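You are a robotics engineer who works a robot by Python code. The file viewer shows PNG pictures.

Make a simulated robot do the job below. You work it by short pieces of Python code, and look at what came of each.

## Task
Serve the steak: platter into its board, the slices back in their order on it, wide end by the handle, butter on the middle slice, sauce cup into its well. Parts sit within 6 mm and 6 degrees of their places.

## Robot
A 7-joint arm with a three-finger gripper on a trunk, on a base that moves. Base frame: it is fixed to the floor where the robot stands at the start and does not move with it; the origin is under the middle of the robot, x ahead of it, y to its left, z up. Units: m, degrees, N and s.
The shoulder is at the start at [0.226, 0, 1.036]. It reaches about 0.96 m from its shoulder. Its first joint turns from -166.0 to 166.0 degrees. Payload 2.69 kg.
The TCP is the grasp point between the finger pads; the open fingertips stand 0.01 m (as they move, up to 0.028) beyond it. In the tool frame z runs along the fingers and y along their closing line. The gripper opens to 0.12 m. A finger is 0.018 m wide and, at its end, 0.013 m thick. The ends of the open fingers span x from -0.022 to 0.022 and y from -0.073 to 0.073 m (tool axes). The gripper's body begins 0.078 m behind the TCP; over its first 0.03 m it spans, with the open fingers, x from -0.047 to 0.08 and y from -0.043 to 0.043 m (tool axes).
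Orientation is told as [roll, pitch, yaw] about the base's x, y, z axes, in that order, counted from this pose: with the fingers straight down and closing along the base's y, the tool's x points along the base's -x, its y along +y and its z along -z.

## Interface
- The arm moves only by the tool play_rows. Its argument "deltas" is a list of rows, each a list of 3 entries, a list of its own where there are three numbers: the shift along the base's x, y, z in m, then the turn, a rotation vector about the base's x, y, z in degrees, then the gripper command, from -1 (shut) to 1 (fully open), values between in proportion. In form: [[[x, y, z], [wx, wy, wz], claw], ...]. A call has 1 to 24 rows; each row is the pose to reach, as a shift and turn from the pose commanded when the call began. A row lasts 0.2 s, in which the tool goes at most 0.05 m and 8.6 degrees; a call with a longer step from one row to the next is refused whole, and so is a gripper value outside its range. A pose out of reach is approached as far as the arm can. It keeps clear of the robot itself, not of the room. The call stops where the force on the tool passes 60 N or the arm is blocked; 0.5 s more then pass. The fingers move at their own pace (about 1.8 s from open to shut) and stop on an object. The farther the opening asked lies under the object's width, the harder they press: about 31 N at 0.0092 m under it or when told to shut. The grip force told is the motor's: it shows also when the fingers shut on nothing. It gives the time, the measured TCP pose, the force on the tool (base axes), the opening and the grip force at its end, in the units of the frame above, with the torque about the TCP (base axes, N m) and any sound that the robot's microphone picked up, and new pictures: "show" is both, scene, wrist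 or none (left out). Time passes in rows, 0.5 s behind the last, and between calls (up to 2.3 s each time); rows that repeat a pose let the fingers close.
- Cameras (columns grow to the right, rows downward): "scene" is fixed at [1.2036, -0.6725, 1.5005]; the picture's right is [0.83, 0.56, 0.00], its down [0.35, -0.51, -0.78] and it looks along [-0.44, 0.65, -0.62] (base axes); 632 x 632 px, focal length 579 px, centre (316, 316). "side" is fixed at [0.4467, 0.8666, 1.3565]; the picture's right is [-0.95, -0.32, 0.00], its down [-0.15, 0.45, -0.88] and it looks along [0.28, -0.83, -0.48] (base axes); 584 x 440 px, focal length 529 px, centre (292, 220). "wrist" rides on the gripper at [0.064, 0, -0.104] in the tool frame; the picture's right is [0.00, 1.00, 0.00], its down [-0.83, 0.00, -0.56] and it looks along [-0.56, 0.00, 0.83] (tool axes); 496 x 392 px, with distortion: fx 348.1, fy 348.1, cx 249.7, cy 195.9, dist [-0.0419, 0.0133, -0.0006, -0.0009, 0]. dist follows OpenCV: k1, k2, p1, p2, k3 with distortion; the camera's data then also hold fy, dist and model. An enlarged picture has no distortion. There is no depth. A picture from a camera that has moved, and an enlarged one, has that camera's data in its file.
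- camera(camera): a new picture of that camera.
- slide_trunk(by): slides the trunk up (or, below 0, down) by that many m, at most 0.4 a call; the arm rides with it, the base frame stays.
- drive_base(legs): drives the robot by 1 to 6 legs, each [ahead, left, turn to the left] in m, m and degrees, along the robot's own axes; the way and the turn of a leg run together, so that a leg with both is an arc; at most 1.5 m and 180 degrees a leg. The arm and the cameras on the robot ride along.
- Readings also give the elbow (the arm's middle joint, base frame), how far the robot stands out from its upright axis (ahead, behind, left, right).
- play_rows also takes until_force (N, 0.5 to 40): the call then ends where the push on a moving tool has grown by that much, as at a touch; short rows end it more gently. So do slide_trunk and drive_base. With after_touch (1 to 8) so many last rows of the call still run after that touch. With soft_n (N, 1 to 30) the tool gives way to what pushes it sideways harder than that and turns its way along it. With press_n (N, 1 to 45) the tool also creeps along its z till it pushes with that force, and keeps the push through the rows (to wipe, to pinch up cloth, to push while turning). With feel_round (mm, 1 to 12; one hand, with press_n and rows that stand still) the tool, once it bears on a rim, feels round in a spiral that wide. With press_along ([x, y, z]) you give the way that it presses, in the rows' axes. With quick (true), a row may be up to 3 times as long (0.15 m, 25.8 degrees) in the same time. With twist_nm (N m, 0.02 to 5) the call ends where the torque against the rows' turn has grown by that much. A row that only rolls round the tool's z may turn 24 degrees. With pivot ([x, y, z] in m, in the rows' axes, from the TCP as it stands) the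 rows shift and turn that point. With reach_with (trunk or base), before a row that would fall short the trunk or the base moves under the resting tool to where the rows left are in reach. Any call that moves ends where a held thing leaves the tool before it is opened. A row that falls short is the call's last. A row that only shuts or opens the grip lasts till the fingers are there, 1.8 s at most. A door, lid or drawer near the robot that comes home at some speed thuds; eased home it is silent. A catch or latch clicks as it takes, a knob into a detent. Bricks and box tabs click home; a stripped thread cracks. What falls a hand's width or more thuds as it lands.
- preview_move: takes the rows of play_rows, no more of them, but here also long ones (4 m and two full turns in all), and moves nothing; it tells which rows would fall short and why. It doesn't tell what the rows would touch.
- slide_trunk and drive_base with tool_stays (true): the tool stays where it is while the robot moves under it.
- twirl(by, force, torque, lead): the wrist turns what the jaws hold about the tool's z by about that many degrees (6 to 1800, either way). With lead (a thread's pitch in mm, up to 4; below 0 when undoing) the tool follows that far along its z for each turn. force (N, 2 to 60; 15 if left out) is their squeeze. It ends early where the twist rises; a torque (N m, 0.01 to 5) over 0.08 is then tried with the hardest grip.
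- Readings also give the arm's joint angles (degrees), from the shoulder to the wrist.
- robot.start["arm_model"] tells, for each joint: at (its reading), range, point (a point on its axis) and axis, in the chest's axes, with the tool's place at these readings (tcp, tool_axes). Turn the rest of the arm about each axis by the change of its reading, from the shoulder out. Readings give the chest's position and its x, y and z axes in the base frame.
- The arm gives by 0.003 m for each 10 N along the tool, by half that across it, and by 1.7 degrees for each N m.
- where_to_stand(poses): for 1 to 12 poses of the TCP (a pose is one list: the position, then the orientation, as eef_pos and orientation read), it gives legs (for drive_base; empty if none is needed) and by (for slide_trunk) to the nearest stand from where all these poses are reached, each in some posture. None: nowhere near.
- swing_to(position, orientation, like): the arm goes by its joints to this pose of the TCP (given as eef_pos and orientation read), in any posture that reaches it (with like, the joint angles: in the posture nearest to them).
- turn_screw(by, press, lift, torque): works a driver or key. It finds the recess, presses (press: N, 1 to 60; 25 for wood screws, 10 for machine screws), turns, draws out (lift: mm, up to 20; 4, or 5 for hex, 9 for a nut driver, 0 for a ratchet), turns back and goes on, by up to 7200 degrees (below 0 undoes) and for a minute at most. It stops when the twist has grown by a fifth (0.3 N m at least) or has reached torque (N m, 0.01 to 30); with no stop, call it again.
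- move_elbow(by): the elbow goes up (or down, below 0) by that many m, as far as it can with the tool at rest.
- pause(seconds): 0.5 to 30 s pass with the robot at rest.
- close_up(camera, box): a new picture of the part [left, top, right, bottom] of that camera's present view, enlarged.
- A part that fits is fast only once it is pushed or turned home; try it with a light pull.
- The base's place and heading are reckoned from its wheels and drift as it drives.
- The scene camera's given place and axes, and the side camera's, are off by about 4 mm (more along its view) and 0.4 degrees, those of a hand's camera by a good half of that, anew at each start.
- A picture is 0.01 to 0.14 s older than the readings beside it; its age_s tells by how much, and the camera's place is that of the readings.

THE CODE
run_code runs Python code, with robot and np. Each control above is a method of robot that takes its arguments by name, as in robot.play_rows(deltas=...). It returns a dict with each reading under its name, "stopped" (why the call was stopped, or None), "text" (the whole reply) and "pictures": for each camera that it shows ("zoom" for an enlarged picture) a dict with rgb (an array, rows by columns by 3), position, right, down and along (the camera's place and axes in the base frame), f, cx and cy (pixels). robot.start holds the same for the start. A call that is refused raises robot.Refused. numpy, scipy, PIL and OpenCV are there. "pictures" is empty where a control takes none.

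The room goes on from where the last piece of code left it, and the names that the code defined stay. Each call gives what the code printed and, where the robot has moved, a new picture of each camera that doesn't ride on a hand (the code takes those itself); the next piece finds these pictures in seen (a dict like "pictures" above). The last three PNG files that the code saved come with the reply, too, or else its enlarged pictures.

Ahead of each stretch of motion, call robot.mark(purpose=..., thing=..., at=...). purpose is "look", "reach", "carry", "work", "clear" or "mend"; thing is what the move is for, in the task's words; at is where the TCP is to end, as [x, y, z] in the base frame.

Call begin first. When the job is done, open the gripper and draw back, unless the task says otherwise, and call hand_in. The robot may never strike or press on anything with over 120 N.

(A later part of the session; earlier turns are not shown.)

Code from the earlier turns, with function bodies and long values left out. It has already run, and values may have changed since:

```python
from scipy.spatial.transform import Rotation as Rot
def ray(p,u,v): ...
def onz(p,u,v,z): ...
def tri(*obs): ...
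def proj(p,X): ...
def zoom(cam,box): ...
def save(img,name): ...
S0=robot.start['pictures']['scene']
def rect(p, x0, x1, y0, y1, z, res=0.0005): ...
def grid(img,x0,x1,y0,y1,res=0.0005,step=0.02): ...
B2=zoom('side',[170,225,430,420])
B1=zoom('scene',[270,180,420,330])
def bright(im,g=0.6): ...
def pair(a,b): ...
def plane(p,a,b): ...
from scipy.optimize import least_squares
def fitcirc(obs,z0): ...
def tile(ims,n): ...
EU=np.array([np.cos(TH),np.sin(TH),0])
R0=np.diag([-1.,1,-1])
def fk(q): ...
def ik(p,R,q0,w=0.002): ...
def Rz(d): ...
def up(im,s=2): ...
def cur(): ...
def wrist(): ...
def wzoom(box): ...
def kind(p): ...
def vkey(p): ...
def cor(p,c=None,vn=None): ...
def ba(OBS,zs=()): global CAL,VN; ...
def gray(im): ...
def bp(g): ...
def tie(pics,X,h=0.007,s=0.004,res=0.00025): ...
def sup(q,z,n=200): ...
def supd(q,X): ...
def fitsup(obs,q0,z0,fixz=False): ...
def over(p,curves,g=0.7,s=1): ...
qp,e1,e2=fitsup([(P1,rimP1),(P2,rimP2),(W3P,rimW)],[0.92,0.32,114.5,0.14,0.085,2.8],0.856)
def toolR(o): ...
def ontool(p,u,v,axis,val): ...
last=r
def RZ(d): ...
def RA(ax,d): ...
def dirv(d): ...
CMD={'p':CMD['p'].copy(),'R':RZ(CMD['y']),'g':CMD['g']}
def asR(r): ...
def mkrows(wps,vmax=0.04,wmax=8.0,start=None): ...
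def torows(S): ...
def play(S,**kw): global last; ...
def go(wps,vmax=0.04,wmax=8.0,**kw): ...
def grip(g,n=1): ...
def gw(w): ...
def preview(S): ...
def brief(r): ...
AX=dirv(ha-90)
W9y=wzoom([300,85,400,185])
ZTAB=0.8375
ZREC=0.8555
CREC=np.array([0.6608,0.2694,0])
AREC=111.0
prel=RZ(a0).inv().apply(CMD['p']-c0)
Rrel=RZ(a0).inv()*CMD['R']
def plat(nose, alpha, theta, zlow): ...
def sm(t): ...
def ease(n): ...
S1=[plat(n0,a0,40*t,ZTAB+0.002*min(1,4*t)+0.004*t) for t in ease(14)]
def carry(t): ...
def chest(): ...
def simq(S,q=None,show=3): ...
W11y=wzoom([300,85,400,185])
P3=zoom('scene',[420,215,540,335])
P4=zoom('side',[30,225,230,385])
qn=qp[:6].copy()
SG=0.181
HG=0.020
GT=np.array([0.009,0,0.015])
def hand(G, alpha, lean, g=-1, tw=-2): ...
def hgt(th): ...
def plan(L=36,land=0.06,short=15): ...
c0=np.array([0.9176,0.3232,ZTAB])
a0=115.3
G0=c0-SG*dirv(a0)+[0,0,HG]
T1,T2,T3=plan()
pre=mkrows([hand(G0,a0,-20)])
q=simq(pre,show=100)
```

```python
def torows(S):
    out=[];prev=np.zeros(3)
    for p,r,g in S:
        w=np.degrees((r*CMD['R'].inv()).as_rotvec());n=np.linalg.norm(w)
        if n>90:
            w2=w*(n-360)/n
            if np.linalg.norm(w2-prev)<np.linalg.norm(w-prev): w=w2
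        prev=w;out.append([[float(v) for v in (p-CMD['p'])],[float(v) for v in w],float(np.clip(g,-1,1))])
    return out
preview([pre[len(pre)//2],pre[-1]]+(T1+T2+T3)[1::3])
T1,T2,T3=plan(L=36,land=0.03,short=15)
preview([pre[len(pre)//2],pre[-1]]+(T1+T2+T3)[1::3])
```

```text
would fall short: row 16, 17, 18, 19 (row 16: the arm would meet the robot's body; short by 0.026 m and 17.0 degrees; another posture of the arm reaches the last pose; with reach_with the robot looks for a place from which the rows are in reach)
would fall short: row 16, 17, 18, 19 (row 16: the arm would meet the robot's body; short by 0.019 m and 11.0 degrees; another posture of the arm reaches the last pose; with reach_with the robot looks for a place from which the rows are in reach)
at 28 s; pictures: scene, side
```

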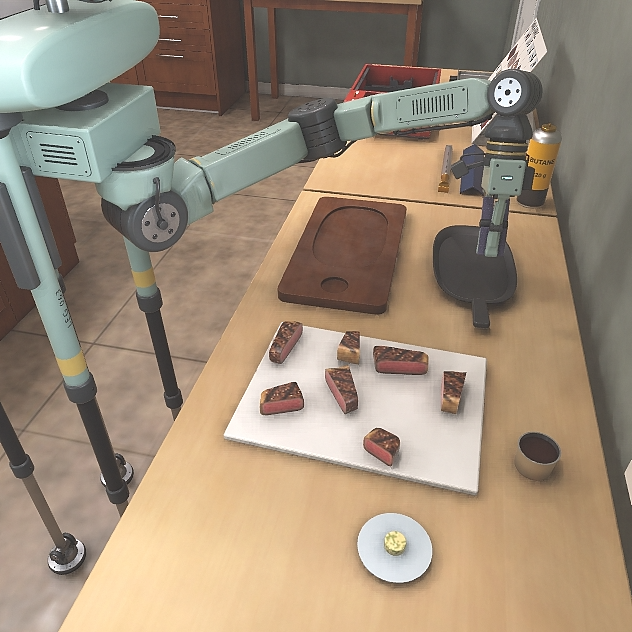

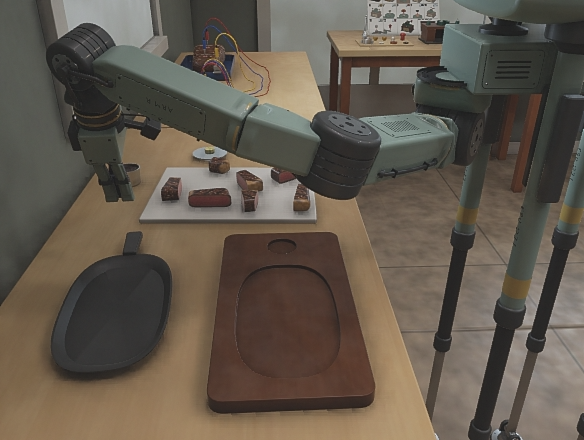

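```python
for L,land,short in [(36,0.0,30),(36,-0.03,20),(30,0.03,15),(30,0.0,25),(42,0.0,25),(36,0.05,45),(30,0.05,40),(36,-0.06,10)]:
    T1,T2,T3=plan(L,land,short);print(L,land,short,end=' ');preview([pre[len(pre)//2],pre[-1]]+(T1+T2+T3)[1::3])
```

```text
36 0.0 30 every row is in reach
36 -0.03 20 would fall short: row 17 (row 17: the arm would meet the robot's body; short by 0.011 m and 5.0 degrees; another posture of the arm reaches the last pose; with reach_with the robot looks for a place from which the rows are in reach)
30 0.03 15 would fall short: row 15, 16, 17, 18, 19 (row 15: the arm would meet the robot's body; short by 0.004 m and 2.0 degrees; another posture of the arm reaches the last pose; with reach_with the robot looks for a place from which the rows are in reach)
30 0.0 25 would fall short: row 16, 17, 18 (row 16: the arm would meet the robot's body; short by 0.004 m and 2.0 degrees; another posture of the arm reaches the last pose; with reach_with the robot looks for a place from which the rows are in reach)
42 0.0 25 every row is in reach
36 0.05 45 every row is in reach
30 0.05 40 would fall short: row 17 (row 17: the arm would meet the robot's body; short by 0.008 m and 4.0 degrees; another posture of the arm reaches the last pose; with reach_with the robot looks for a place from which the rows are in reach)
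36 -0.06 10 would fall short: row 17, 18 (row 17: the arm would meet the robot's body; short by 0.028 m and 13.0 degrees; another posture of the arm reaches the last pose; with reach_with the robot looks for a place from which the rows are in reach)
at 28 s; pictures: scene, side
```

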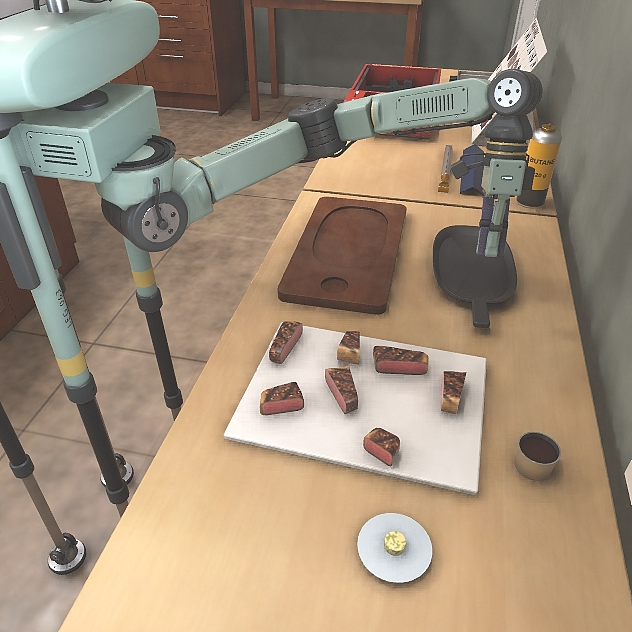

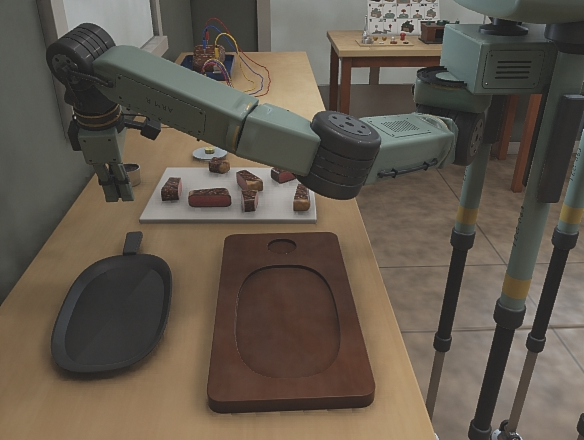

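```python
for L,land,short in [(44,0.03,30),(44,0.06,30),(44,0.03,20),(48,0.03,30),(44,0.08,40),(44,0.0,10),(52,0.03,25)]:
    T1,T2,T3=plan(L,land,short);print(L,land,short,end=' ');preview([pre[len(pre)//2],pre[-1]]+(T1+T2+T3)[1::3])
T1,T2,T3=plan(44,0.03,30);q=simq(pre,show=100);simq(T1+T2+T3,q,show=4)
```

```text
44 0.03 30 every row is in reach
44 0.06 30 would fall short: row 17 (row 17: the arm would meet the robot's body; short by 0.008 m and 5.0 degrees; another posture of the arm reaches the last pose; with reach_with the robot looks for a place from which the rows are in reach)
44 0.03 20 would fall short: row 17, 18 (row 17: the arm would meet the robot's body; short by 0.019 m and 12.0 degrees; another posture of the arm reaches the last pose; with reach_with the robot looks for a place from which the rows are in reach)
48 0.03 30 every row is in reach
44 0.08 40 every row is in reach
44 0.0 10 would fall short: row 16, 17, 18 (row 16: the arm would meet the robot's body; short by 0.011 m and 6.0 degrees; another posture of the arm reaches the last pose; with reach_with the robot looks for a place from which the rows are in reach)
52 0.03 25 every row is in reach
3 [0.991 0.168 0.926] [-46. 105.  90.  79.  82.  98.  53.] 0.0 elb [0.65 0.19 1.13]
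7 [0.984 0.181 1.   ] [-51. 105.  79.  73.  72. 100.  59.] 0.0 elb [0.62 0.2  1.14]
11 [0.968 0.201 1.077] [-56. 105.  70.  65.  61. 102.  59.] 0.0 elb [0.59 0.21 1.14]
15 [0.947 0.222 1.14 ] [-62. 104.  62.  64.  54.  99.  53.] 0.0 elb [0.56 0.22 1.14]
19 [0.925 0.232 1.167] [-69. 103.  59.  71.  53.  92.  43.] 0.0 elb [0.51 0.23 1.14]
23 [0.886 0.24  1.208] [-79. 108.  56.  81.  55.  85.  26.] 0.0 elb [0.45 0.22 1.16]
27 [0.838 0.248 1.209] [-93. 111.  55.  96.  60.  76.   4.] 0.0 elb [0.37 0.2  1.18]
31 [0.788 0.258 1.209] [-107.  117.   53.  107.   66.   71.  -20.] 0.0 elb [0.32 0.15 1.22]
35 [0.742 0.268 1.209] [-115.  124.   51.  113.   72.   74.  -43.] 0.0 elb [0.29 0.11 1.26]
39 [0.704 0.278 1.209] [-113.  124.   49.  114.   81.   87.  -62.] 0.0 elb [0.3  0.11 1.26]
43 [0.678 0.286 1.209] [-110.  124.   50.  114.   85.   97.  -73.] 0.0 elb [0.31 0.12 1.26]
47 [0.673 0.351 1.158] [-104.  122.   63.  103.   84.   98.  -73.] 0.0 elb [0.34 0.15 1.24]
51 [0.61  0.416 1.098] [-102.  117.   73.   87.   80.  103.  -77.] 0.0 elb [0.34 0.17 1.21]
55 [0.591 0.451 1.01 ] [-98. 107.  79.  74.  75. 105. -69.] 0.0 elb [0.35 0.21 1.15]
59 [0.593 0.445 0.923] [-96.  97.  82.  69.  72. 106. -66.] 0.0 elb [0.35 0.22 1.09]
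at 28 s; pictures: scene, side
```

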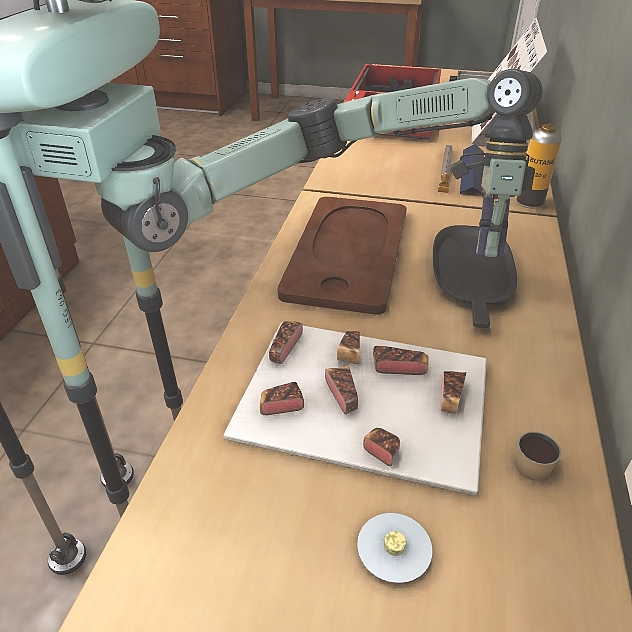

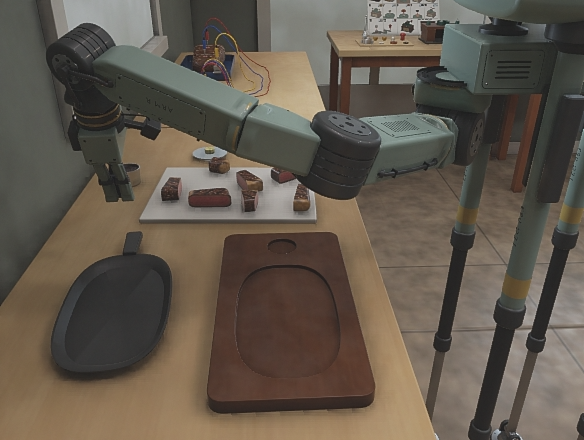

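```python
pg,Rg,_=hand(G0,a0,-20);zt=Rg.apply([0,0,-1])
robot.mark(purpose='mend',thing='platter',at=[round(float(v),3) for v in pg])
go([(pg-0.05*zt,Rg,gw(0.052))],vmax=0.03)
W12=wrist();W12z=wzoom([170,0,340,200]);save(up(bright(W12z['rgb'],.6)),'a.png')
loc=np.array([[-0.1434,0,0.0215],[-0.2155,0,0.0245],[-0.181,0,0.026]])
save(over(W12z,[c0+RZ(a0).apply(np.array([[s,y,0.025] for s in np.linspace(-0.2155,-0.1405,12) for y in (-0.0122+(s+0.1405)*0.035,0,0.0122-(s+0.1405)*0.035)]))],.6,2),'a.png')
```

```text
None t 30.4 p [1.0009, 0.1468, 0.9201] o [1.0, -20.2, 113.6] F [0.3, 0.3, -0.2]  T [0.02, -0.01, -0.01] w 0.0524 0.0 q [-38.4, 109.1, 97.3, 79.0, 84.2, 101.1, 48.1] err [-0.2 -0.4 -1.6]
at 30 s; pictures: scene, side, a.png
```

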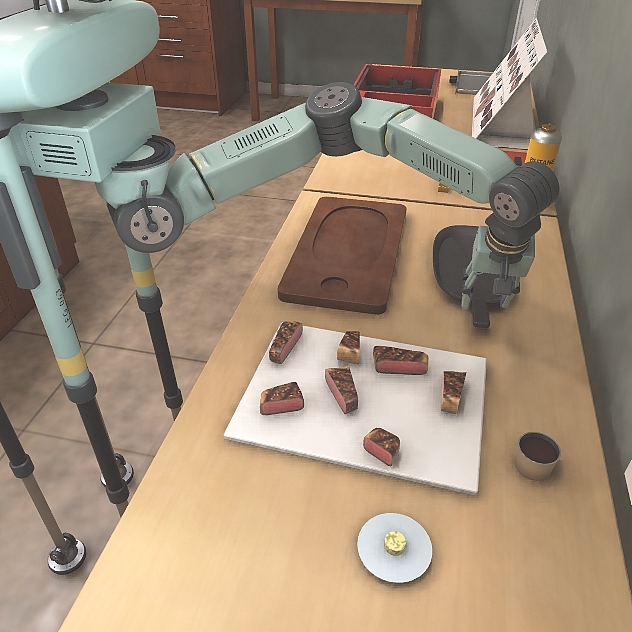

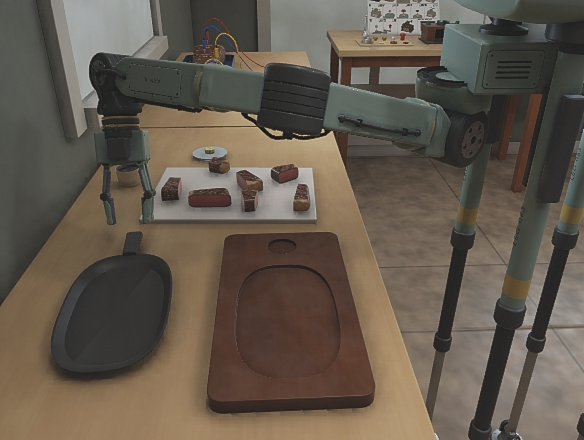

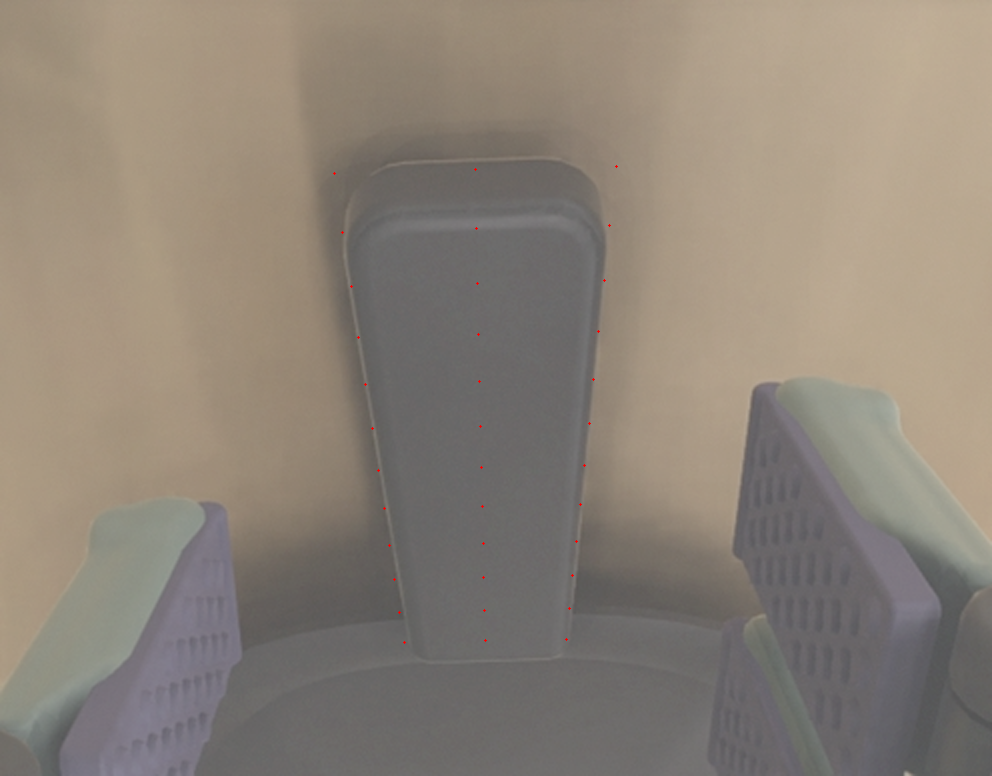

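```python
go([(pg+[0,0,0.0005],Rg,gw(0.045))],vmax=0.013)
grip(-1)
W13=wzoom([170,30,340,260]);F2=zoom('side',[85,205,182,278]);F1=zoom('scene',[440,270,520,350])
save(pair(up(bright(W13['rgb'],.6),1.5),bright(F1['rgb'],.6)),'a.png')
```

```text
None t 31.8 p [0.9938, 0.1616, 0.8733] o [0.8, -20.3, 113.2] F [-0.5, 0.0, -0.1]  T [-0.01, 0.0, -0.01] w 0.0458 0.3 q [-40.5, 105.9, 99.9, 81.5, 87.0, 97.3, 47.8] err [-0.  -1.1 -1.9]
None t 32.8 p [0.9937, 0.1614, 0.8736] o [0.9, -20.3, 113.2] F [-1.0, -0.2, 0.6] [-0.03, 0.16, 0.43] T [-0.01, -0.29, -0.12] w 0.0273 30.8 q [-40.5, 105.9, 99.9, 81.5, 87.0, 97.3, 47.8] err [-0.1 -1.3 -1.6]
at 33 s; pictures: scene, side, a.png
```

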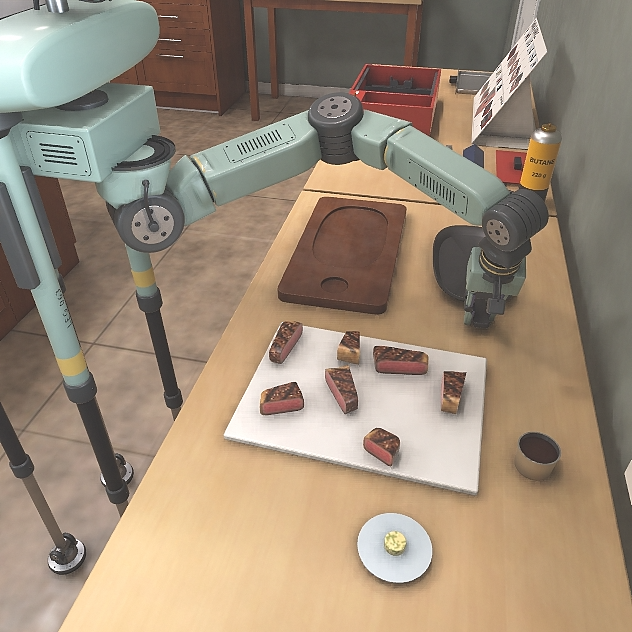

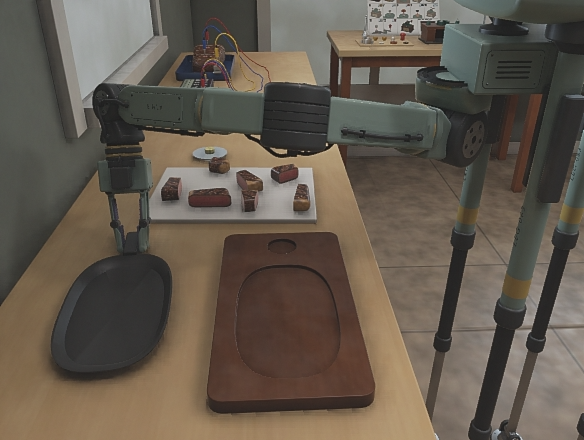

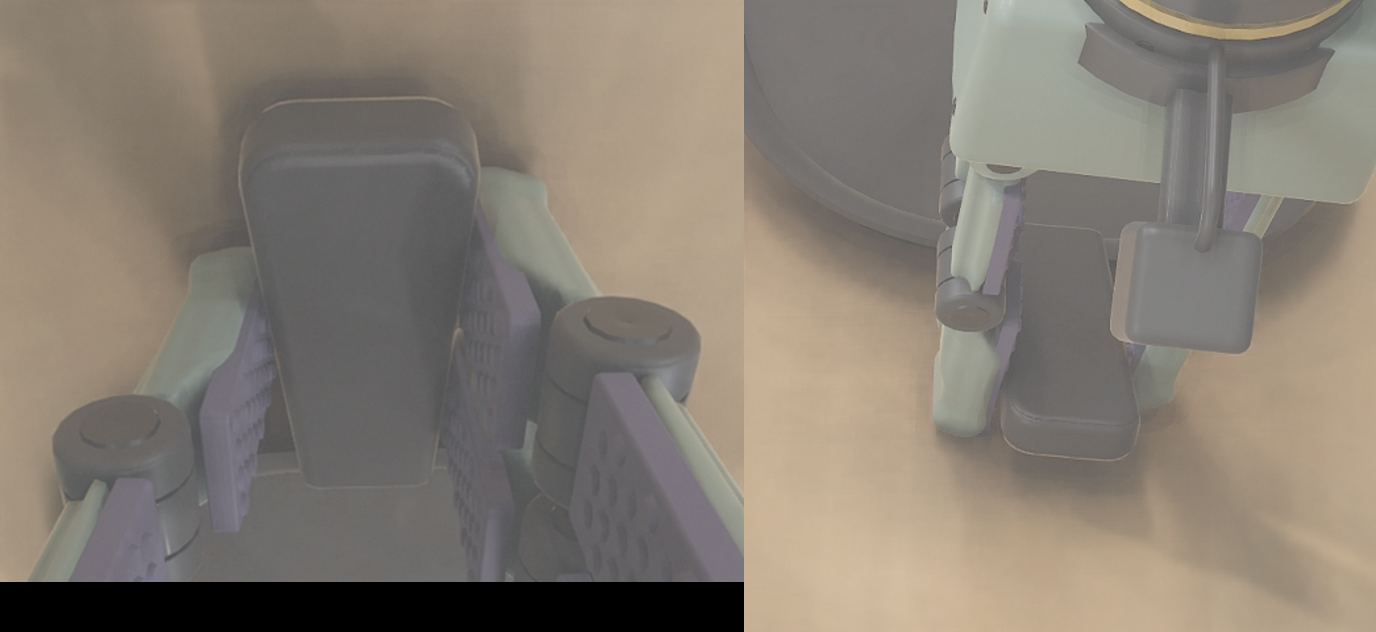

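```python
L=48
T1=[]
for t in ease(24):
    th=79*t;G=G0+0.07*t*t*dirv(a0)-0.015*t**3*EU;G[2]=G0[2]+(hgt(79)-HG)*t
    T1.append(hand(G,a0+20*t**3,-20+(L+20)*t))
Gtop=G.copy()
robot.mark(purpose='carry',thing='platter',at=[0.597,0.435,0.893])
play(T1[:7])
W14=wzoom([170,30,340,260]);F2=zoom('side',[30,175,280,385])
save(pair(up(bright(W14['rgb'],.6),1.5),bright(F2['rgb'],.6)),'a.png')
```

```text
None t 34.6 p [0.9902, 0.1714, 0.945] o [0.4, -3.3, 113.7] F [-0.6, 1.3, -4.1]  T [0.2, 0.09, -0.01] w 0.0273 31.1 q [-48.1, 106.8, 88.5, 77.8, 76.4, 97.1, 55.7] err [ 0.6  0.5 -2.2]
at 35 s; pictures: scene, side, a.png
```

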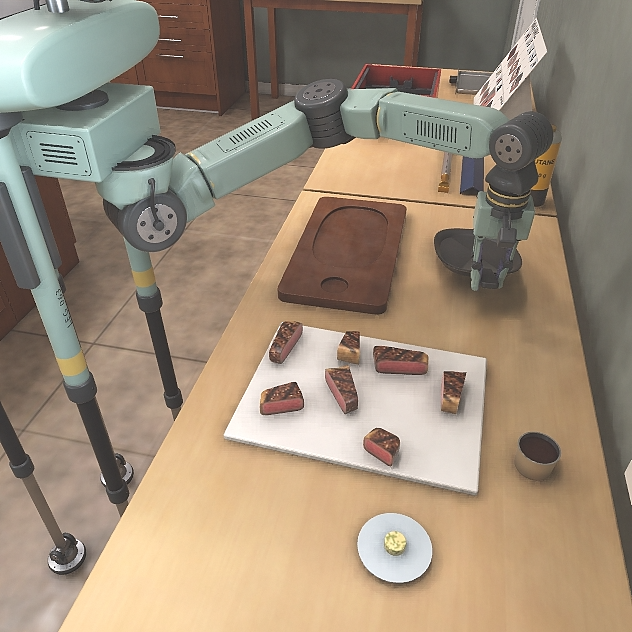

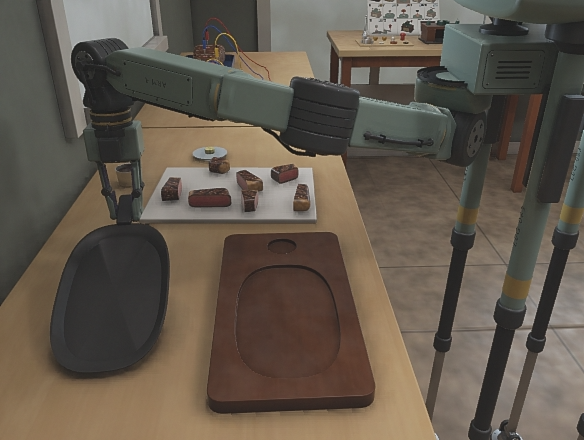

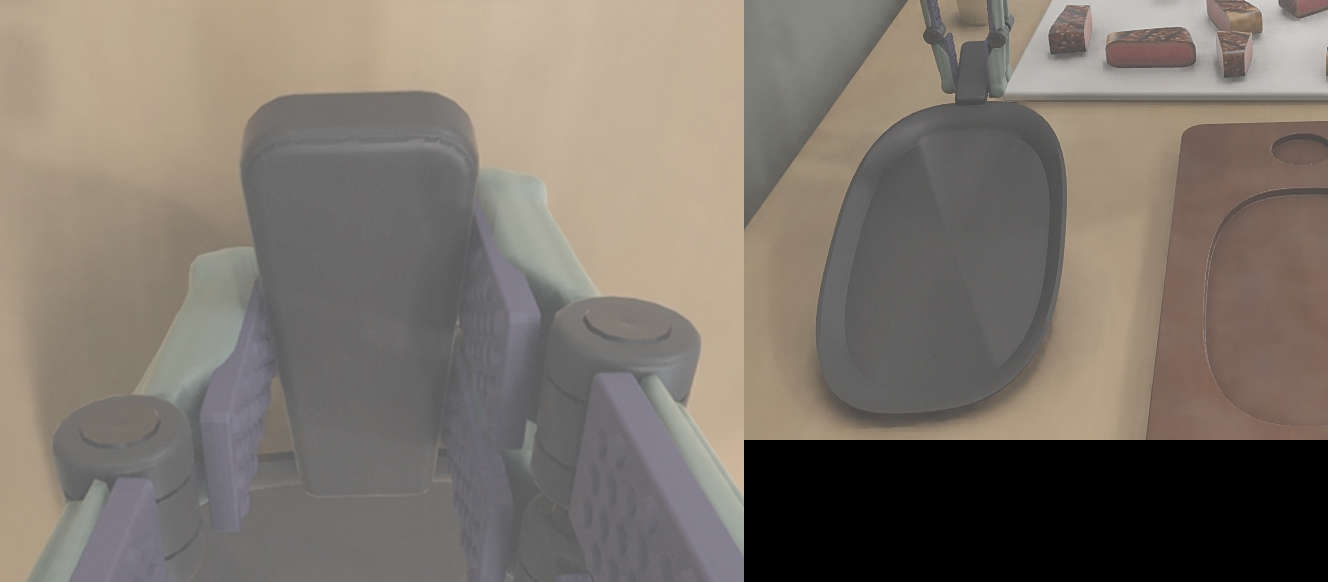

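```python
play(T1[7:])
W15=wzoom([170,30,340,260]);F2=zoom('side',[0,0,330,385]);F1=zoom('scene',[380,50,600,330])
save(pair(up(bright(W15['rgb'],.6),1.5),bright(F1['rgb'],.6)),'a.png')
```

```text
None t 38.9 p [0.9392, 0.2289, 1.1584] o [-1.8, 47.7, 132.5] F [-0.3, -0.3, -8.3]  T [-0.14, -0.16, 0.0] w 0.0273 31.2 q [-66.3, 102.1, 60.6, 66.6, 49.4, 92.8, 50.0] err [ 0.2 -0.9 -1.2]
at 39 s; pictures: scene, side, a.png
```

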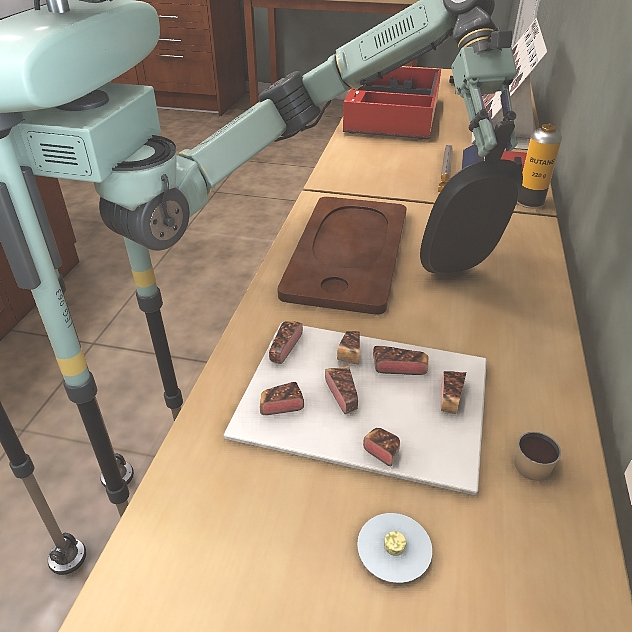

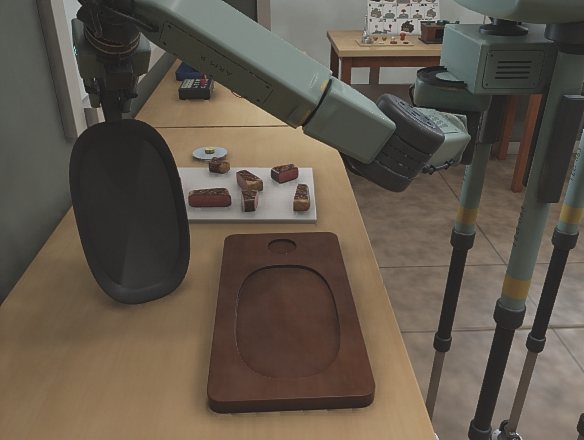

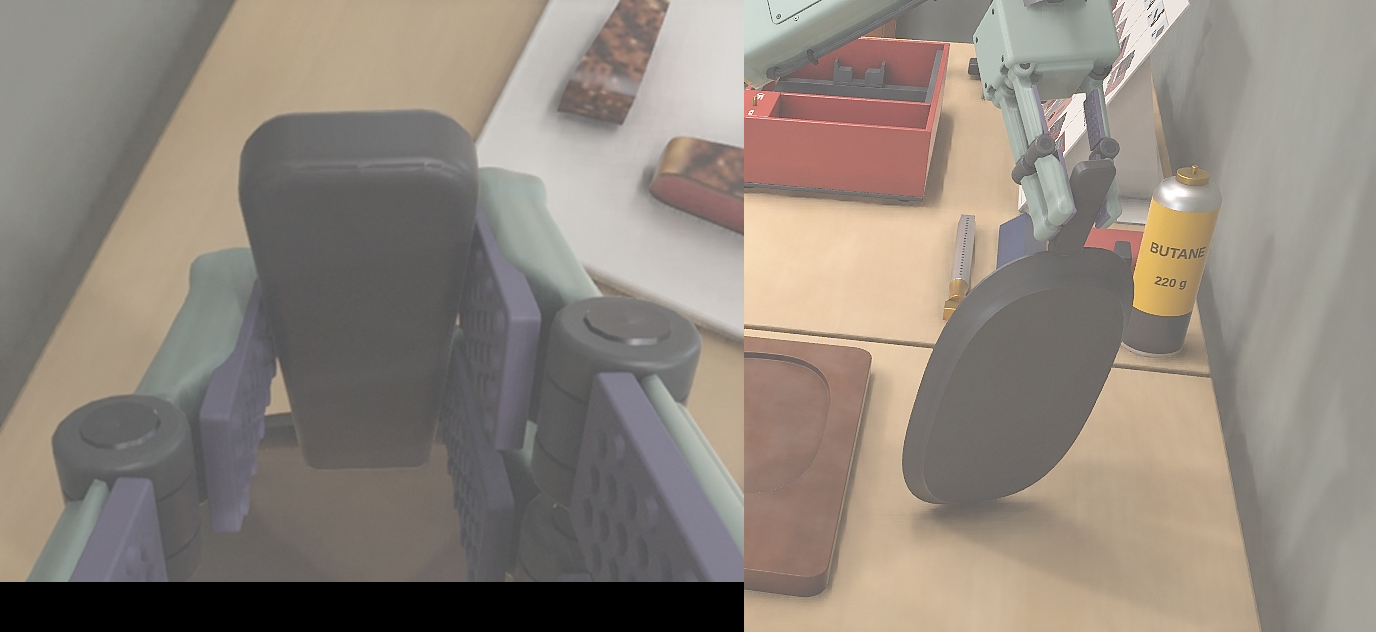

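```python
H1=zoom('scene',[405,135,545,285]);H2=zoom('side',[20,110,250,310]);HL=dict(p=np.array(last['eef_pos']),R=Rot.from_euler('xyz',last['orientation'],degrees=True))
save(pair(bright(H1['rgb'],.6),bright(H2['rgb'],.6)),'a.png')
```

```text
at 39 s; pictures: a.png
```

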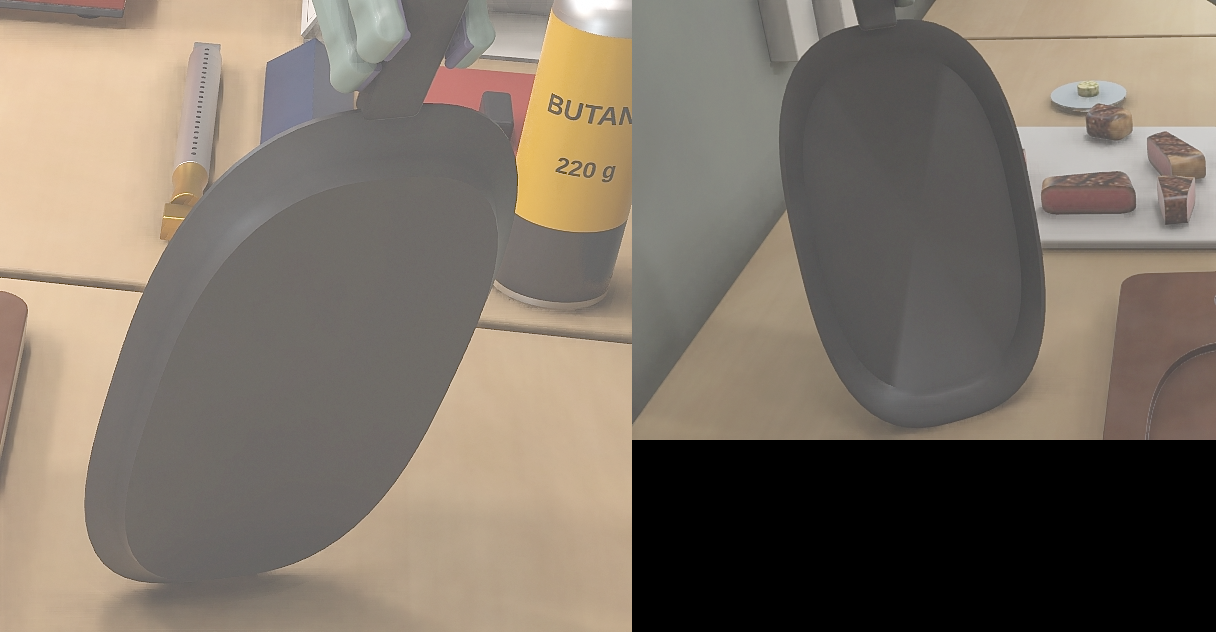

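```python
RIM=sup([0,0,0,0.1434,0.082,2.81],0.020,240)
def cdist(uv,pts):
    a=uv;b=np.roll(uv,-1,0);d=b-a;out=[]
    for p in np.array(pts,float):
        t=np.clip(((p-a)*d).sum(1)/(d*d).sum(1),0,1);c=a+d*t[:,None];e=np.linalg.norm(c-p,axis=1);i=e.argmin()
        out.append(e[i]*np.sign(d[i,0]*(p-c[i])[1]-d[i,1]*(p-c[i])[0]))
    return np.array(out)
def ppose(x): return np.array(x[:3]),RZ(x[3])*RA([0,1,0],x[4])*RA([1,0,0],x[5])
def fitplat(rimobs,baseobs,x0,fitbase=False):
    def f(x):
        c,R=ppose(x);r=[]
        for p,pts in rimobs: q=cor(p);r.append(cdist(proj(q,c+R.apply(RIM)),pts)/q['f'])
        B=sup([0,0,0,x[6],x[7],2.81],0,240) if fitbase else BASE
        for p,pts in baseobs: q=cor(p);r.append(cdist(proj(q,c+R.apply(B)),pts)/q['f'])
        return np.concatenate(r)
    s=least_squares(f,x0,x_scale=([.001]*3+[.3]*3+[.001]*2)[:len(x0)]);return s.x,s.fun.std()
rH1=[(85,500),(95,430),(125,330),(165,245),(215,180),(280,133),(340,111),(440,103),(490,117),(515,160),(88,535),(110,570)]
bH1=[(127,520),(133,450),(165,340),(215,265),(270,215),(340,185),(420,175),(475,187),(497,220),(470,340),(420,445),(360,525),(290,566),(220,578),(140,565)]
rH2=[(x-632,y) for x,y in [(779,130),(790,80),(820,40),(920,21),(965,43),(1000,90),(1022,150),(1042,250),(1044,330),(1025,378),(985,410),(915,428),(865,405),(825,345),(795,245)]]
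x,e=fitplat([(H1,rH1),(H2,rH2)],[(H1,bH1)],[0.91,0.25,0.98,135,79,0,0.124,0.07],True);print(x,e)
BASE=sup([0,0,0,x[6],x[7],2.81],0,240);c,R=ppose(x);print('lowest',(c+R.apply(RIM))[:,2].min())
def setrel(x,p,Rh):
    global prel,Rrel
    c,R=ppose(x);prel=R.inv().apply(p-c);Rrel=R.inv()*Rh;print('prel',prel,'rel',Rrel.as_euler('xyz',degrees=True))
setrel(x,HL['p'],HL['R'])
save(pair(over(H1,[(c+R.apply(RIM))[::3],(c+R.apply(BASE))[::3]],.6),over(H2,[(c+R.apply(RIM))[::3]],.6)),'a.png')
```

```text
[  0.9267   0.2395   0.9722 135.6892  73.1823  -0.2675   0.1221   0.0716] 0.0011704652475297058
lowest 0.8407450324639185
prel [-0.1829 -0.0013  0.0382] rel [  1.8761 -25.4076  -2.5028]
at 39 s; pictures: a.png
```

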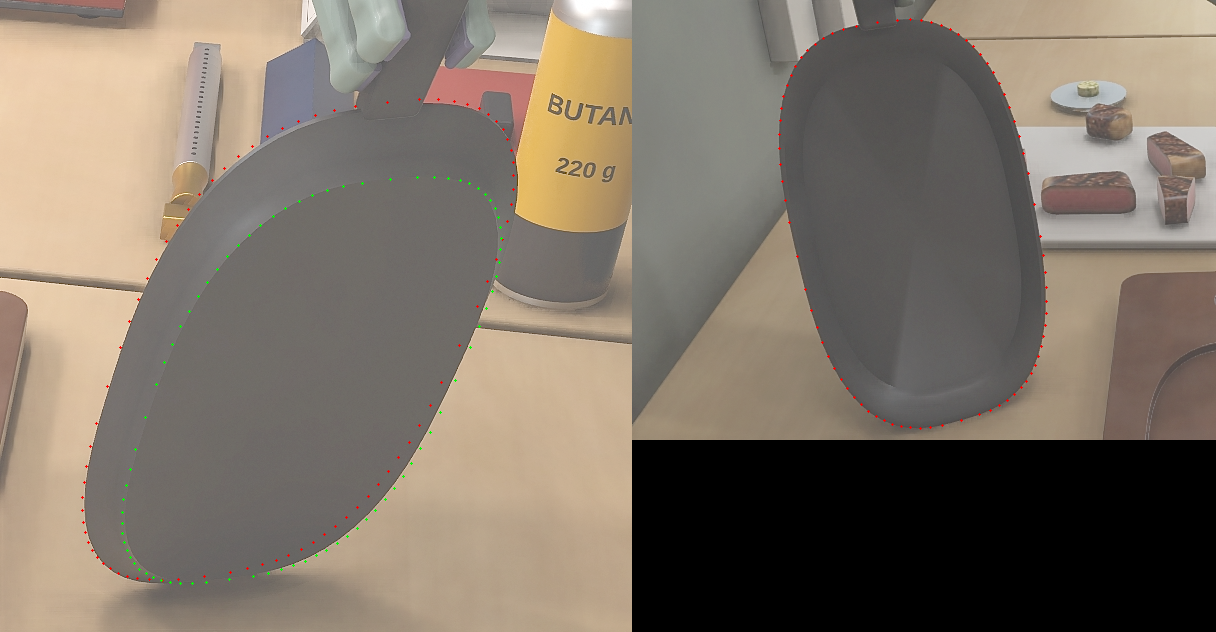

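```python
PROF=np.array([[0.1221,0,0],[0.1434,0,0.0185]])
# use the commanded pose as the reference so that the path starts without a jump
c,R=ppose(x);al0,th0=x[3],x[4];nz0=c+R.apply(PROF[0]);z0=(c+R.apply(PROF))[:,2].min()
ae=AREC+180-35;nz1=CREC+0.03*dirv(AREC+180)
def pl(nose,al,th,z): return plat(nose,al,th,z)
T2=[pl(nz0,al0+4*t,th0+(77-th0)*t,z0+(0.888-z0)*t) for t in ease(5)]
for t in ease(28):
    al=al0+4+(ae-al0-4)*t
    T2.append(pl(nz0+(nz1-nz0)*t,al,77,0.888-0.008*t**3))
def laydown(nz1,ae,th1,z1,n=26):
    T=[pl(nz1,ae,th1,z1+(ZREC+0.001-z1)*t) for t in (0.3,0.7,1.0)]
    for t in ease(n):
        th=th1*(1-t);al=ae+(AREC+180-ae)*sm(min(1,t/0.6))
        nose=nz1+(CREC+0.1221*dirv(AREC+180)-nz1)*sm(np.clip((t-0.35)/0.65,0,1))
        T.append(pl(nose,al,th,ZREC+0.001))
    return T
T3=laydown(nz1,ae,77,0.880)
print(T2[0][0]-CMD['p']);simq(T2+T3,show=5)
preview((T2+T3)[1::3])
```

```text
[-0.0015  0.0017  0.0068]
4 [0.926 0.245 1.21 ] [-67. 105.  58.  62.  47.  94.  48.] 0.0 elb [0.53 0.23 1.15]
9 [0.9   0.249 1.21 ] [-79. 105.  57.  78.  50.  81.  33.] 0.0 elb [0.46 0.23 1.15]
14 [0.858 0.257 1.21 ] [-94. 108.  57.  96.  58.  68.  10.] 0.0 elb [0.37 0.21 1.17]
19 [0.805 0.265 1.209] [-110.  117.   55.  110.   67.   60.  -19.] 0.0 elb [0.3  0.15 1.22]
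24 [0.747 0.271 1.207] [-120.  124.   50.  119.   77.   64.  -47.] 0.0 elb [0.28 0.09 1.26]
29 [0.698 0.273 1.204] [-120.  124.   46.  122.   85.   80.  -67.] 0.0 elb [0.28 0.09 1.26]
34 [0.678 0.272 1.186] [-119.  123.   47.  126.   89.   87.  -75.] 0.0 elb [0.28 0.1  1.25]
39 [0.685 0.316 1.168] [-113.  124.   56.  116.   86.   87.  -71.] 0.0 elb [0.3  0.12 1.25]
44 [0.658 0.394 1.129] [-104.  123.   71.   97.   81.   94.  -71.] 0.0 elb [0.34 0.15 1.24]
49 [0.598 0.436 1.062] [-102.  116.   79.   83.   74.  100.  -73.] 0.0 elb [0.34 0.18 1.2 ]
54 [0.594 0.44  0.983] [-99. 106.  83.  74.  68. 103. -68.] 0.0 elb [0.34 0.21 1.14]
59 [0.595 0.438 0.914] [-96.  97.  86.  66.  65. 106. -64.] 0.0 elb [0.35 0.23 1.09]
every row is in reach
at 39 s; pictures: scene, side
```

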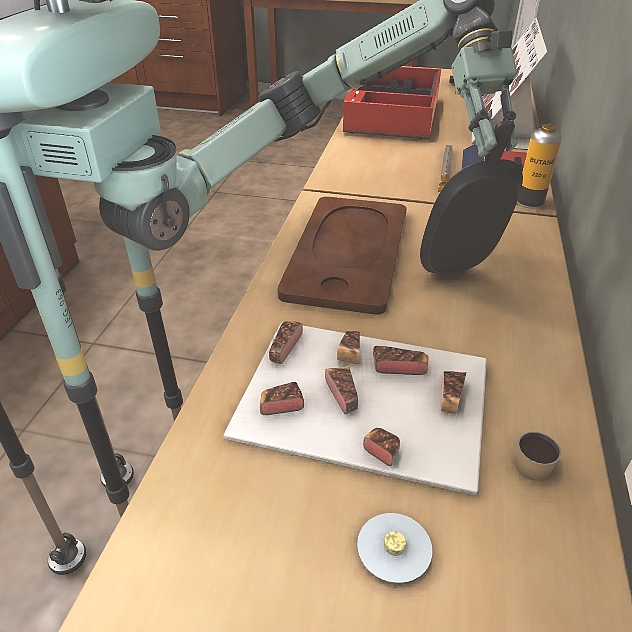

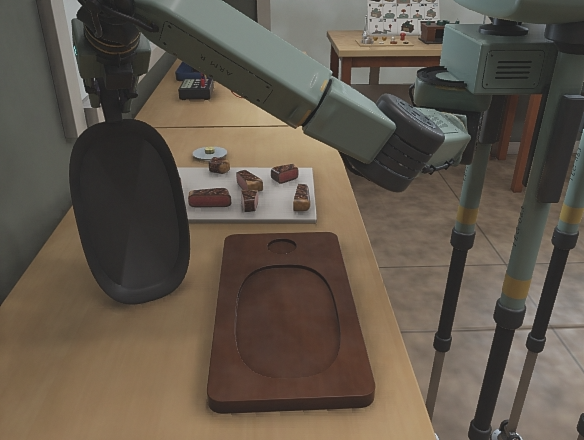

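```python
play(T2)
W16=wzoom([170,30,340,260]);H1=zoom('scene',[260,90,440,290]);H2=zoom('side',[150,70,440,340]);HL=dict(p=np.array(last['eef_pos']),R=Rot.from_euler('xyz',last['orientation'],degrees=True))
Rp=HL['R']*Rrel.inv();cp=HL['p']-Rp.apply(prel)
save(pair(over(H1,[(cp+Rp.apply(RIM))[::3]],.6),over(H2,[(cp+Rp.apply(RIM))[::3],(cp+Rp.apply(BASE))[::3]],.6)),'b.png')
save(pair(bright(W15['rgb'],.6),bright(W16['rgb'],.6)),'a.png')
```

```text
None t 46.4 p [0.6783, 0.2716, 1.2019] o [-2.1, 51.3, -108.0] F [0.5, 0.2, -8.1]  T [0.05, -0.02, 0.0] w 0.0273 31.1 q [-103.4, 110.2, 42.3, 123.1, 97.9, 106.9, -72.1] err [ 0.4 -0.5 -0.5]
at 46 s; pictures: scene, side, b.png, a.png
```

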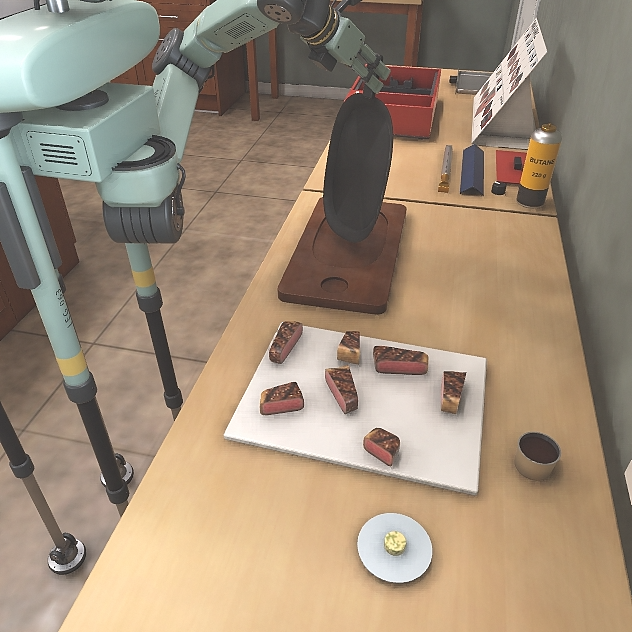

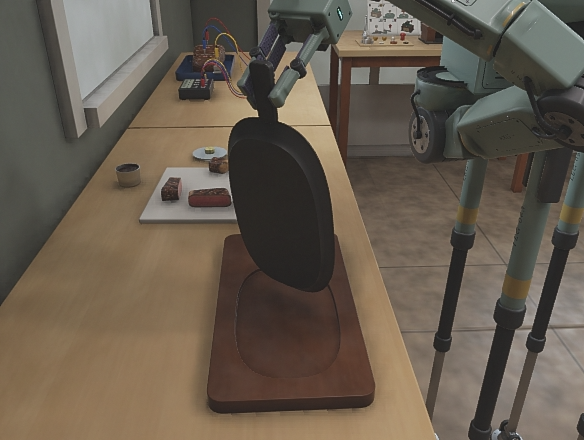

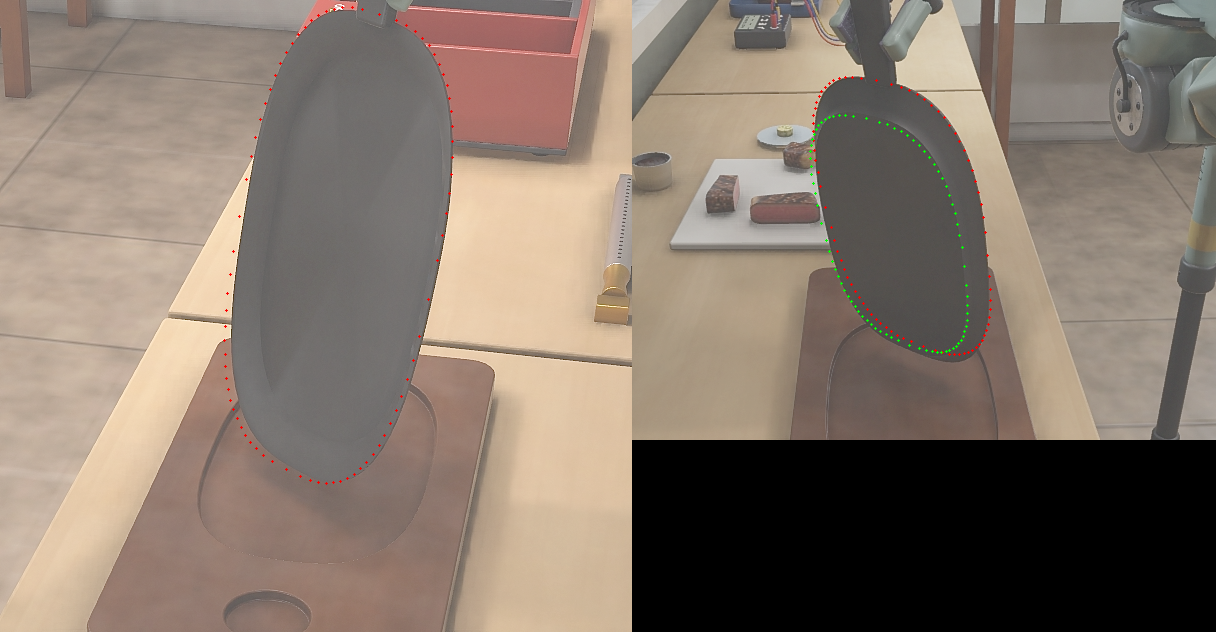

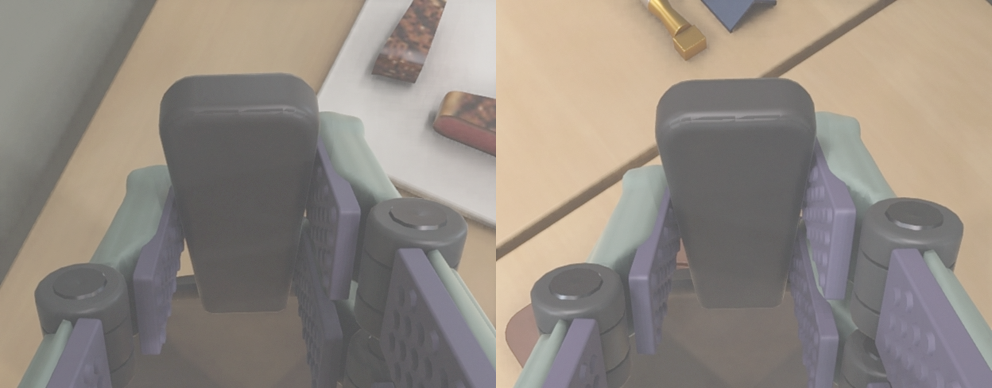

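```python
rH1=[(231,340),(236,270),(250,170),(268,85),(292,40),(330,11),(420,38),(443,85),(452,150),(443,240),(420,350),(400,415),(375,462),(340,481),(300,472),(262,440),(238,395)]
rH2=[(x-632,y) for x,y in [(816,110),(828,83),(850,77),(905,88),(945,118),(968,160),(985,235),(990,300),(985,340),(965,360),(940,360)]]
bH2=[(x-632,y) for x,y in [(815,160),(824,225),(842,285),(865,320),(900,343)]]
x2,e=fitplat([(H1,rH1),(H2,rH2)],[(H2,bH2)],np.r_[cp,ae,78,0]);print(x2,e)
c,R=ppose(x2);print('lowest',(c+R.apply(RIM))[:,2].min());setrel(x2,HL['p'],HL['R'])
save(pair(over(H1,[(c+R.apply(RIM))[::3]],.6),over(H2,[(c+R.apply(RIM))[::3],(c+R.apply(BASE))[::3]],.6)),'b.png')
nzc=c+R.apply(PROF[0]);print('nose',(nzc-CREC)@dirv(AREC+180),(nzc-CREC)@dirv(AREC-90))
nz1=CREC+0.025*dirv(AREC+180)
T3=laydown(nz1,x2[3],x2[4],(c+R.apply(PROF))[:,2].min())
print(T3[0][0]-CMD['p']);simq(T3,show=5);preview(T3[:24]);preview(T3[::2])
```

```text
[  0.6778   0.2694   1.0148 253.1565  78.4755  -1.3578] 0.0018242841501659665
lowest 0.8783347501211156
prel [-0.1837 -0.001   0.0351] rel [  0.6994 -27.1399  -1.5091]
nose 0.025381584445991645 0.0008804401962915095
[-0.0013 -0.0002 -0.007 ]
4 [0.682 0.291 1.177] [-103.  108.   46.  122.   99.  105.  -70.] 0.0 elb [0.32 0.18 1.17]
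9 [0.679 0.364 1.15 ] [-97. 109.  56. 103.  96. 109. -69.] 0.0 elb [0.35 0.2  1.17]
14 [0.619 0.432 1.092] [-95. 105.  63.  84.  93. 114. -73.] 0.0 elb [0.36 0.21 1.15]
19 [0.593 0.444 1.015] [-96.  98.  67.  74.  85. 115. -72.] 0.0 elb [0.35 0.22 1.1 ]
24 [0.595 0.439 0.937] [-94.  91.  71.  67.  78. 115. -68.] 0.0 elb [0.36 0.23 1.06]
every row is in reach
every row is in reach
at 46 s; pictures: scene, side, b.png
```

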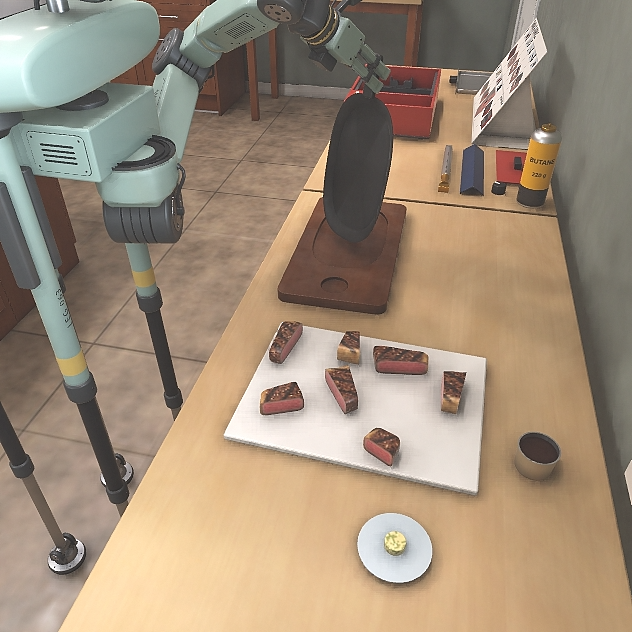

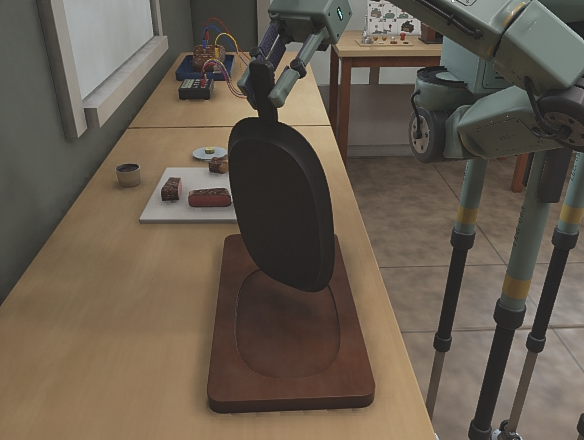

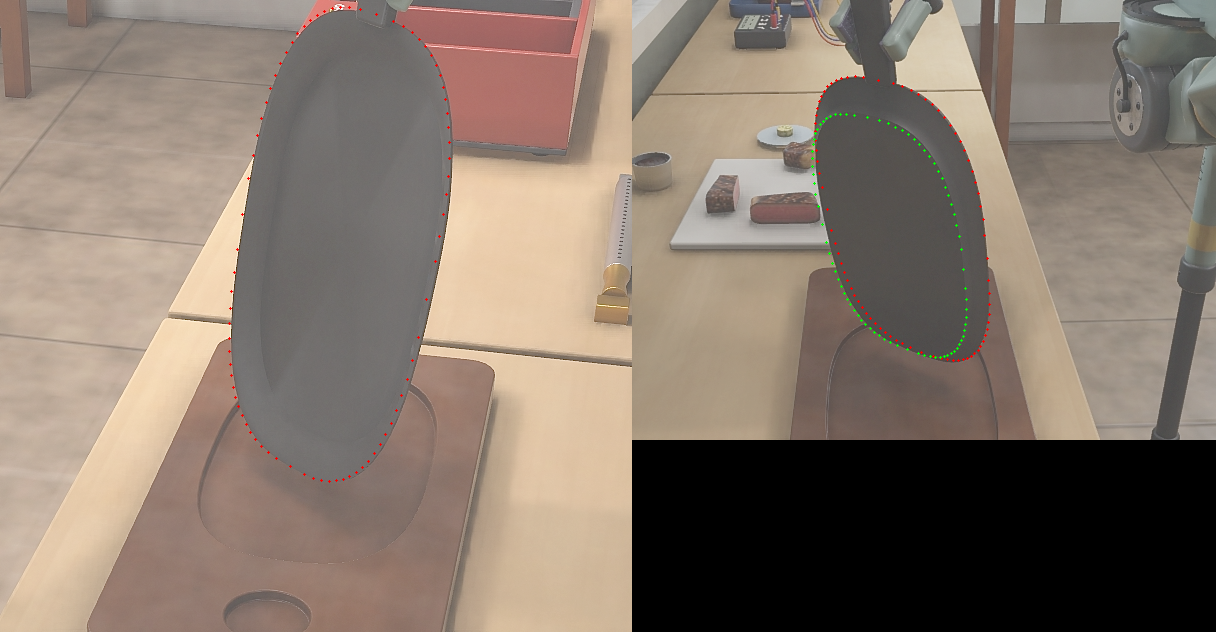

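```python
def laydown(nz0,nz1,ae,th1,z1,n=26,t0=0.5):
    T=[pl(nz0+(nz1-nz0)*sm(min(1,t*1.25)),ae,th1,z1+(ZREC+0.001-z1)*t*t) for t in (0.2,0.4,0.6,0.8,1.0)]
    for t in ease(n):
        th=th1*(1-t);al=ae+(AREC+180-ae)*sm(min(1,t/0.6))
        nose=nz1+(CREC+0.1221*dirv(AREC+180)-nz1)*sm(np.clip((t-t0)/(1-t0),0,1))
        T.append(pl(nose,al,th,ZREC+0.001))
    return T
for land in (0.025,0.045,0.06,0.075):
    T3=laydown(nzc,CREC+land*dirv(AREC+180),x2[3],x2[4],0.8783);print(land);preview(T3[:24]);preview(T3[::2])
```

```text
0.025
every row is in reach
every row is in reach
0.045
every row is in reach
every row is in reach
0.06
every row is in reach
every row is in reach
0.075
every row is in reach
every row is in reach
at 46 s; pictures: scene, side
```

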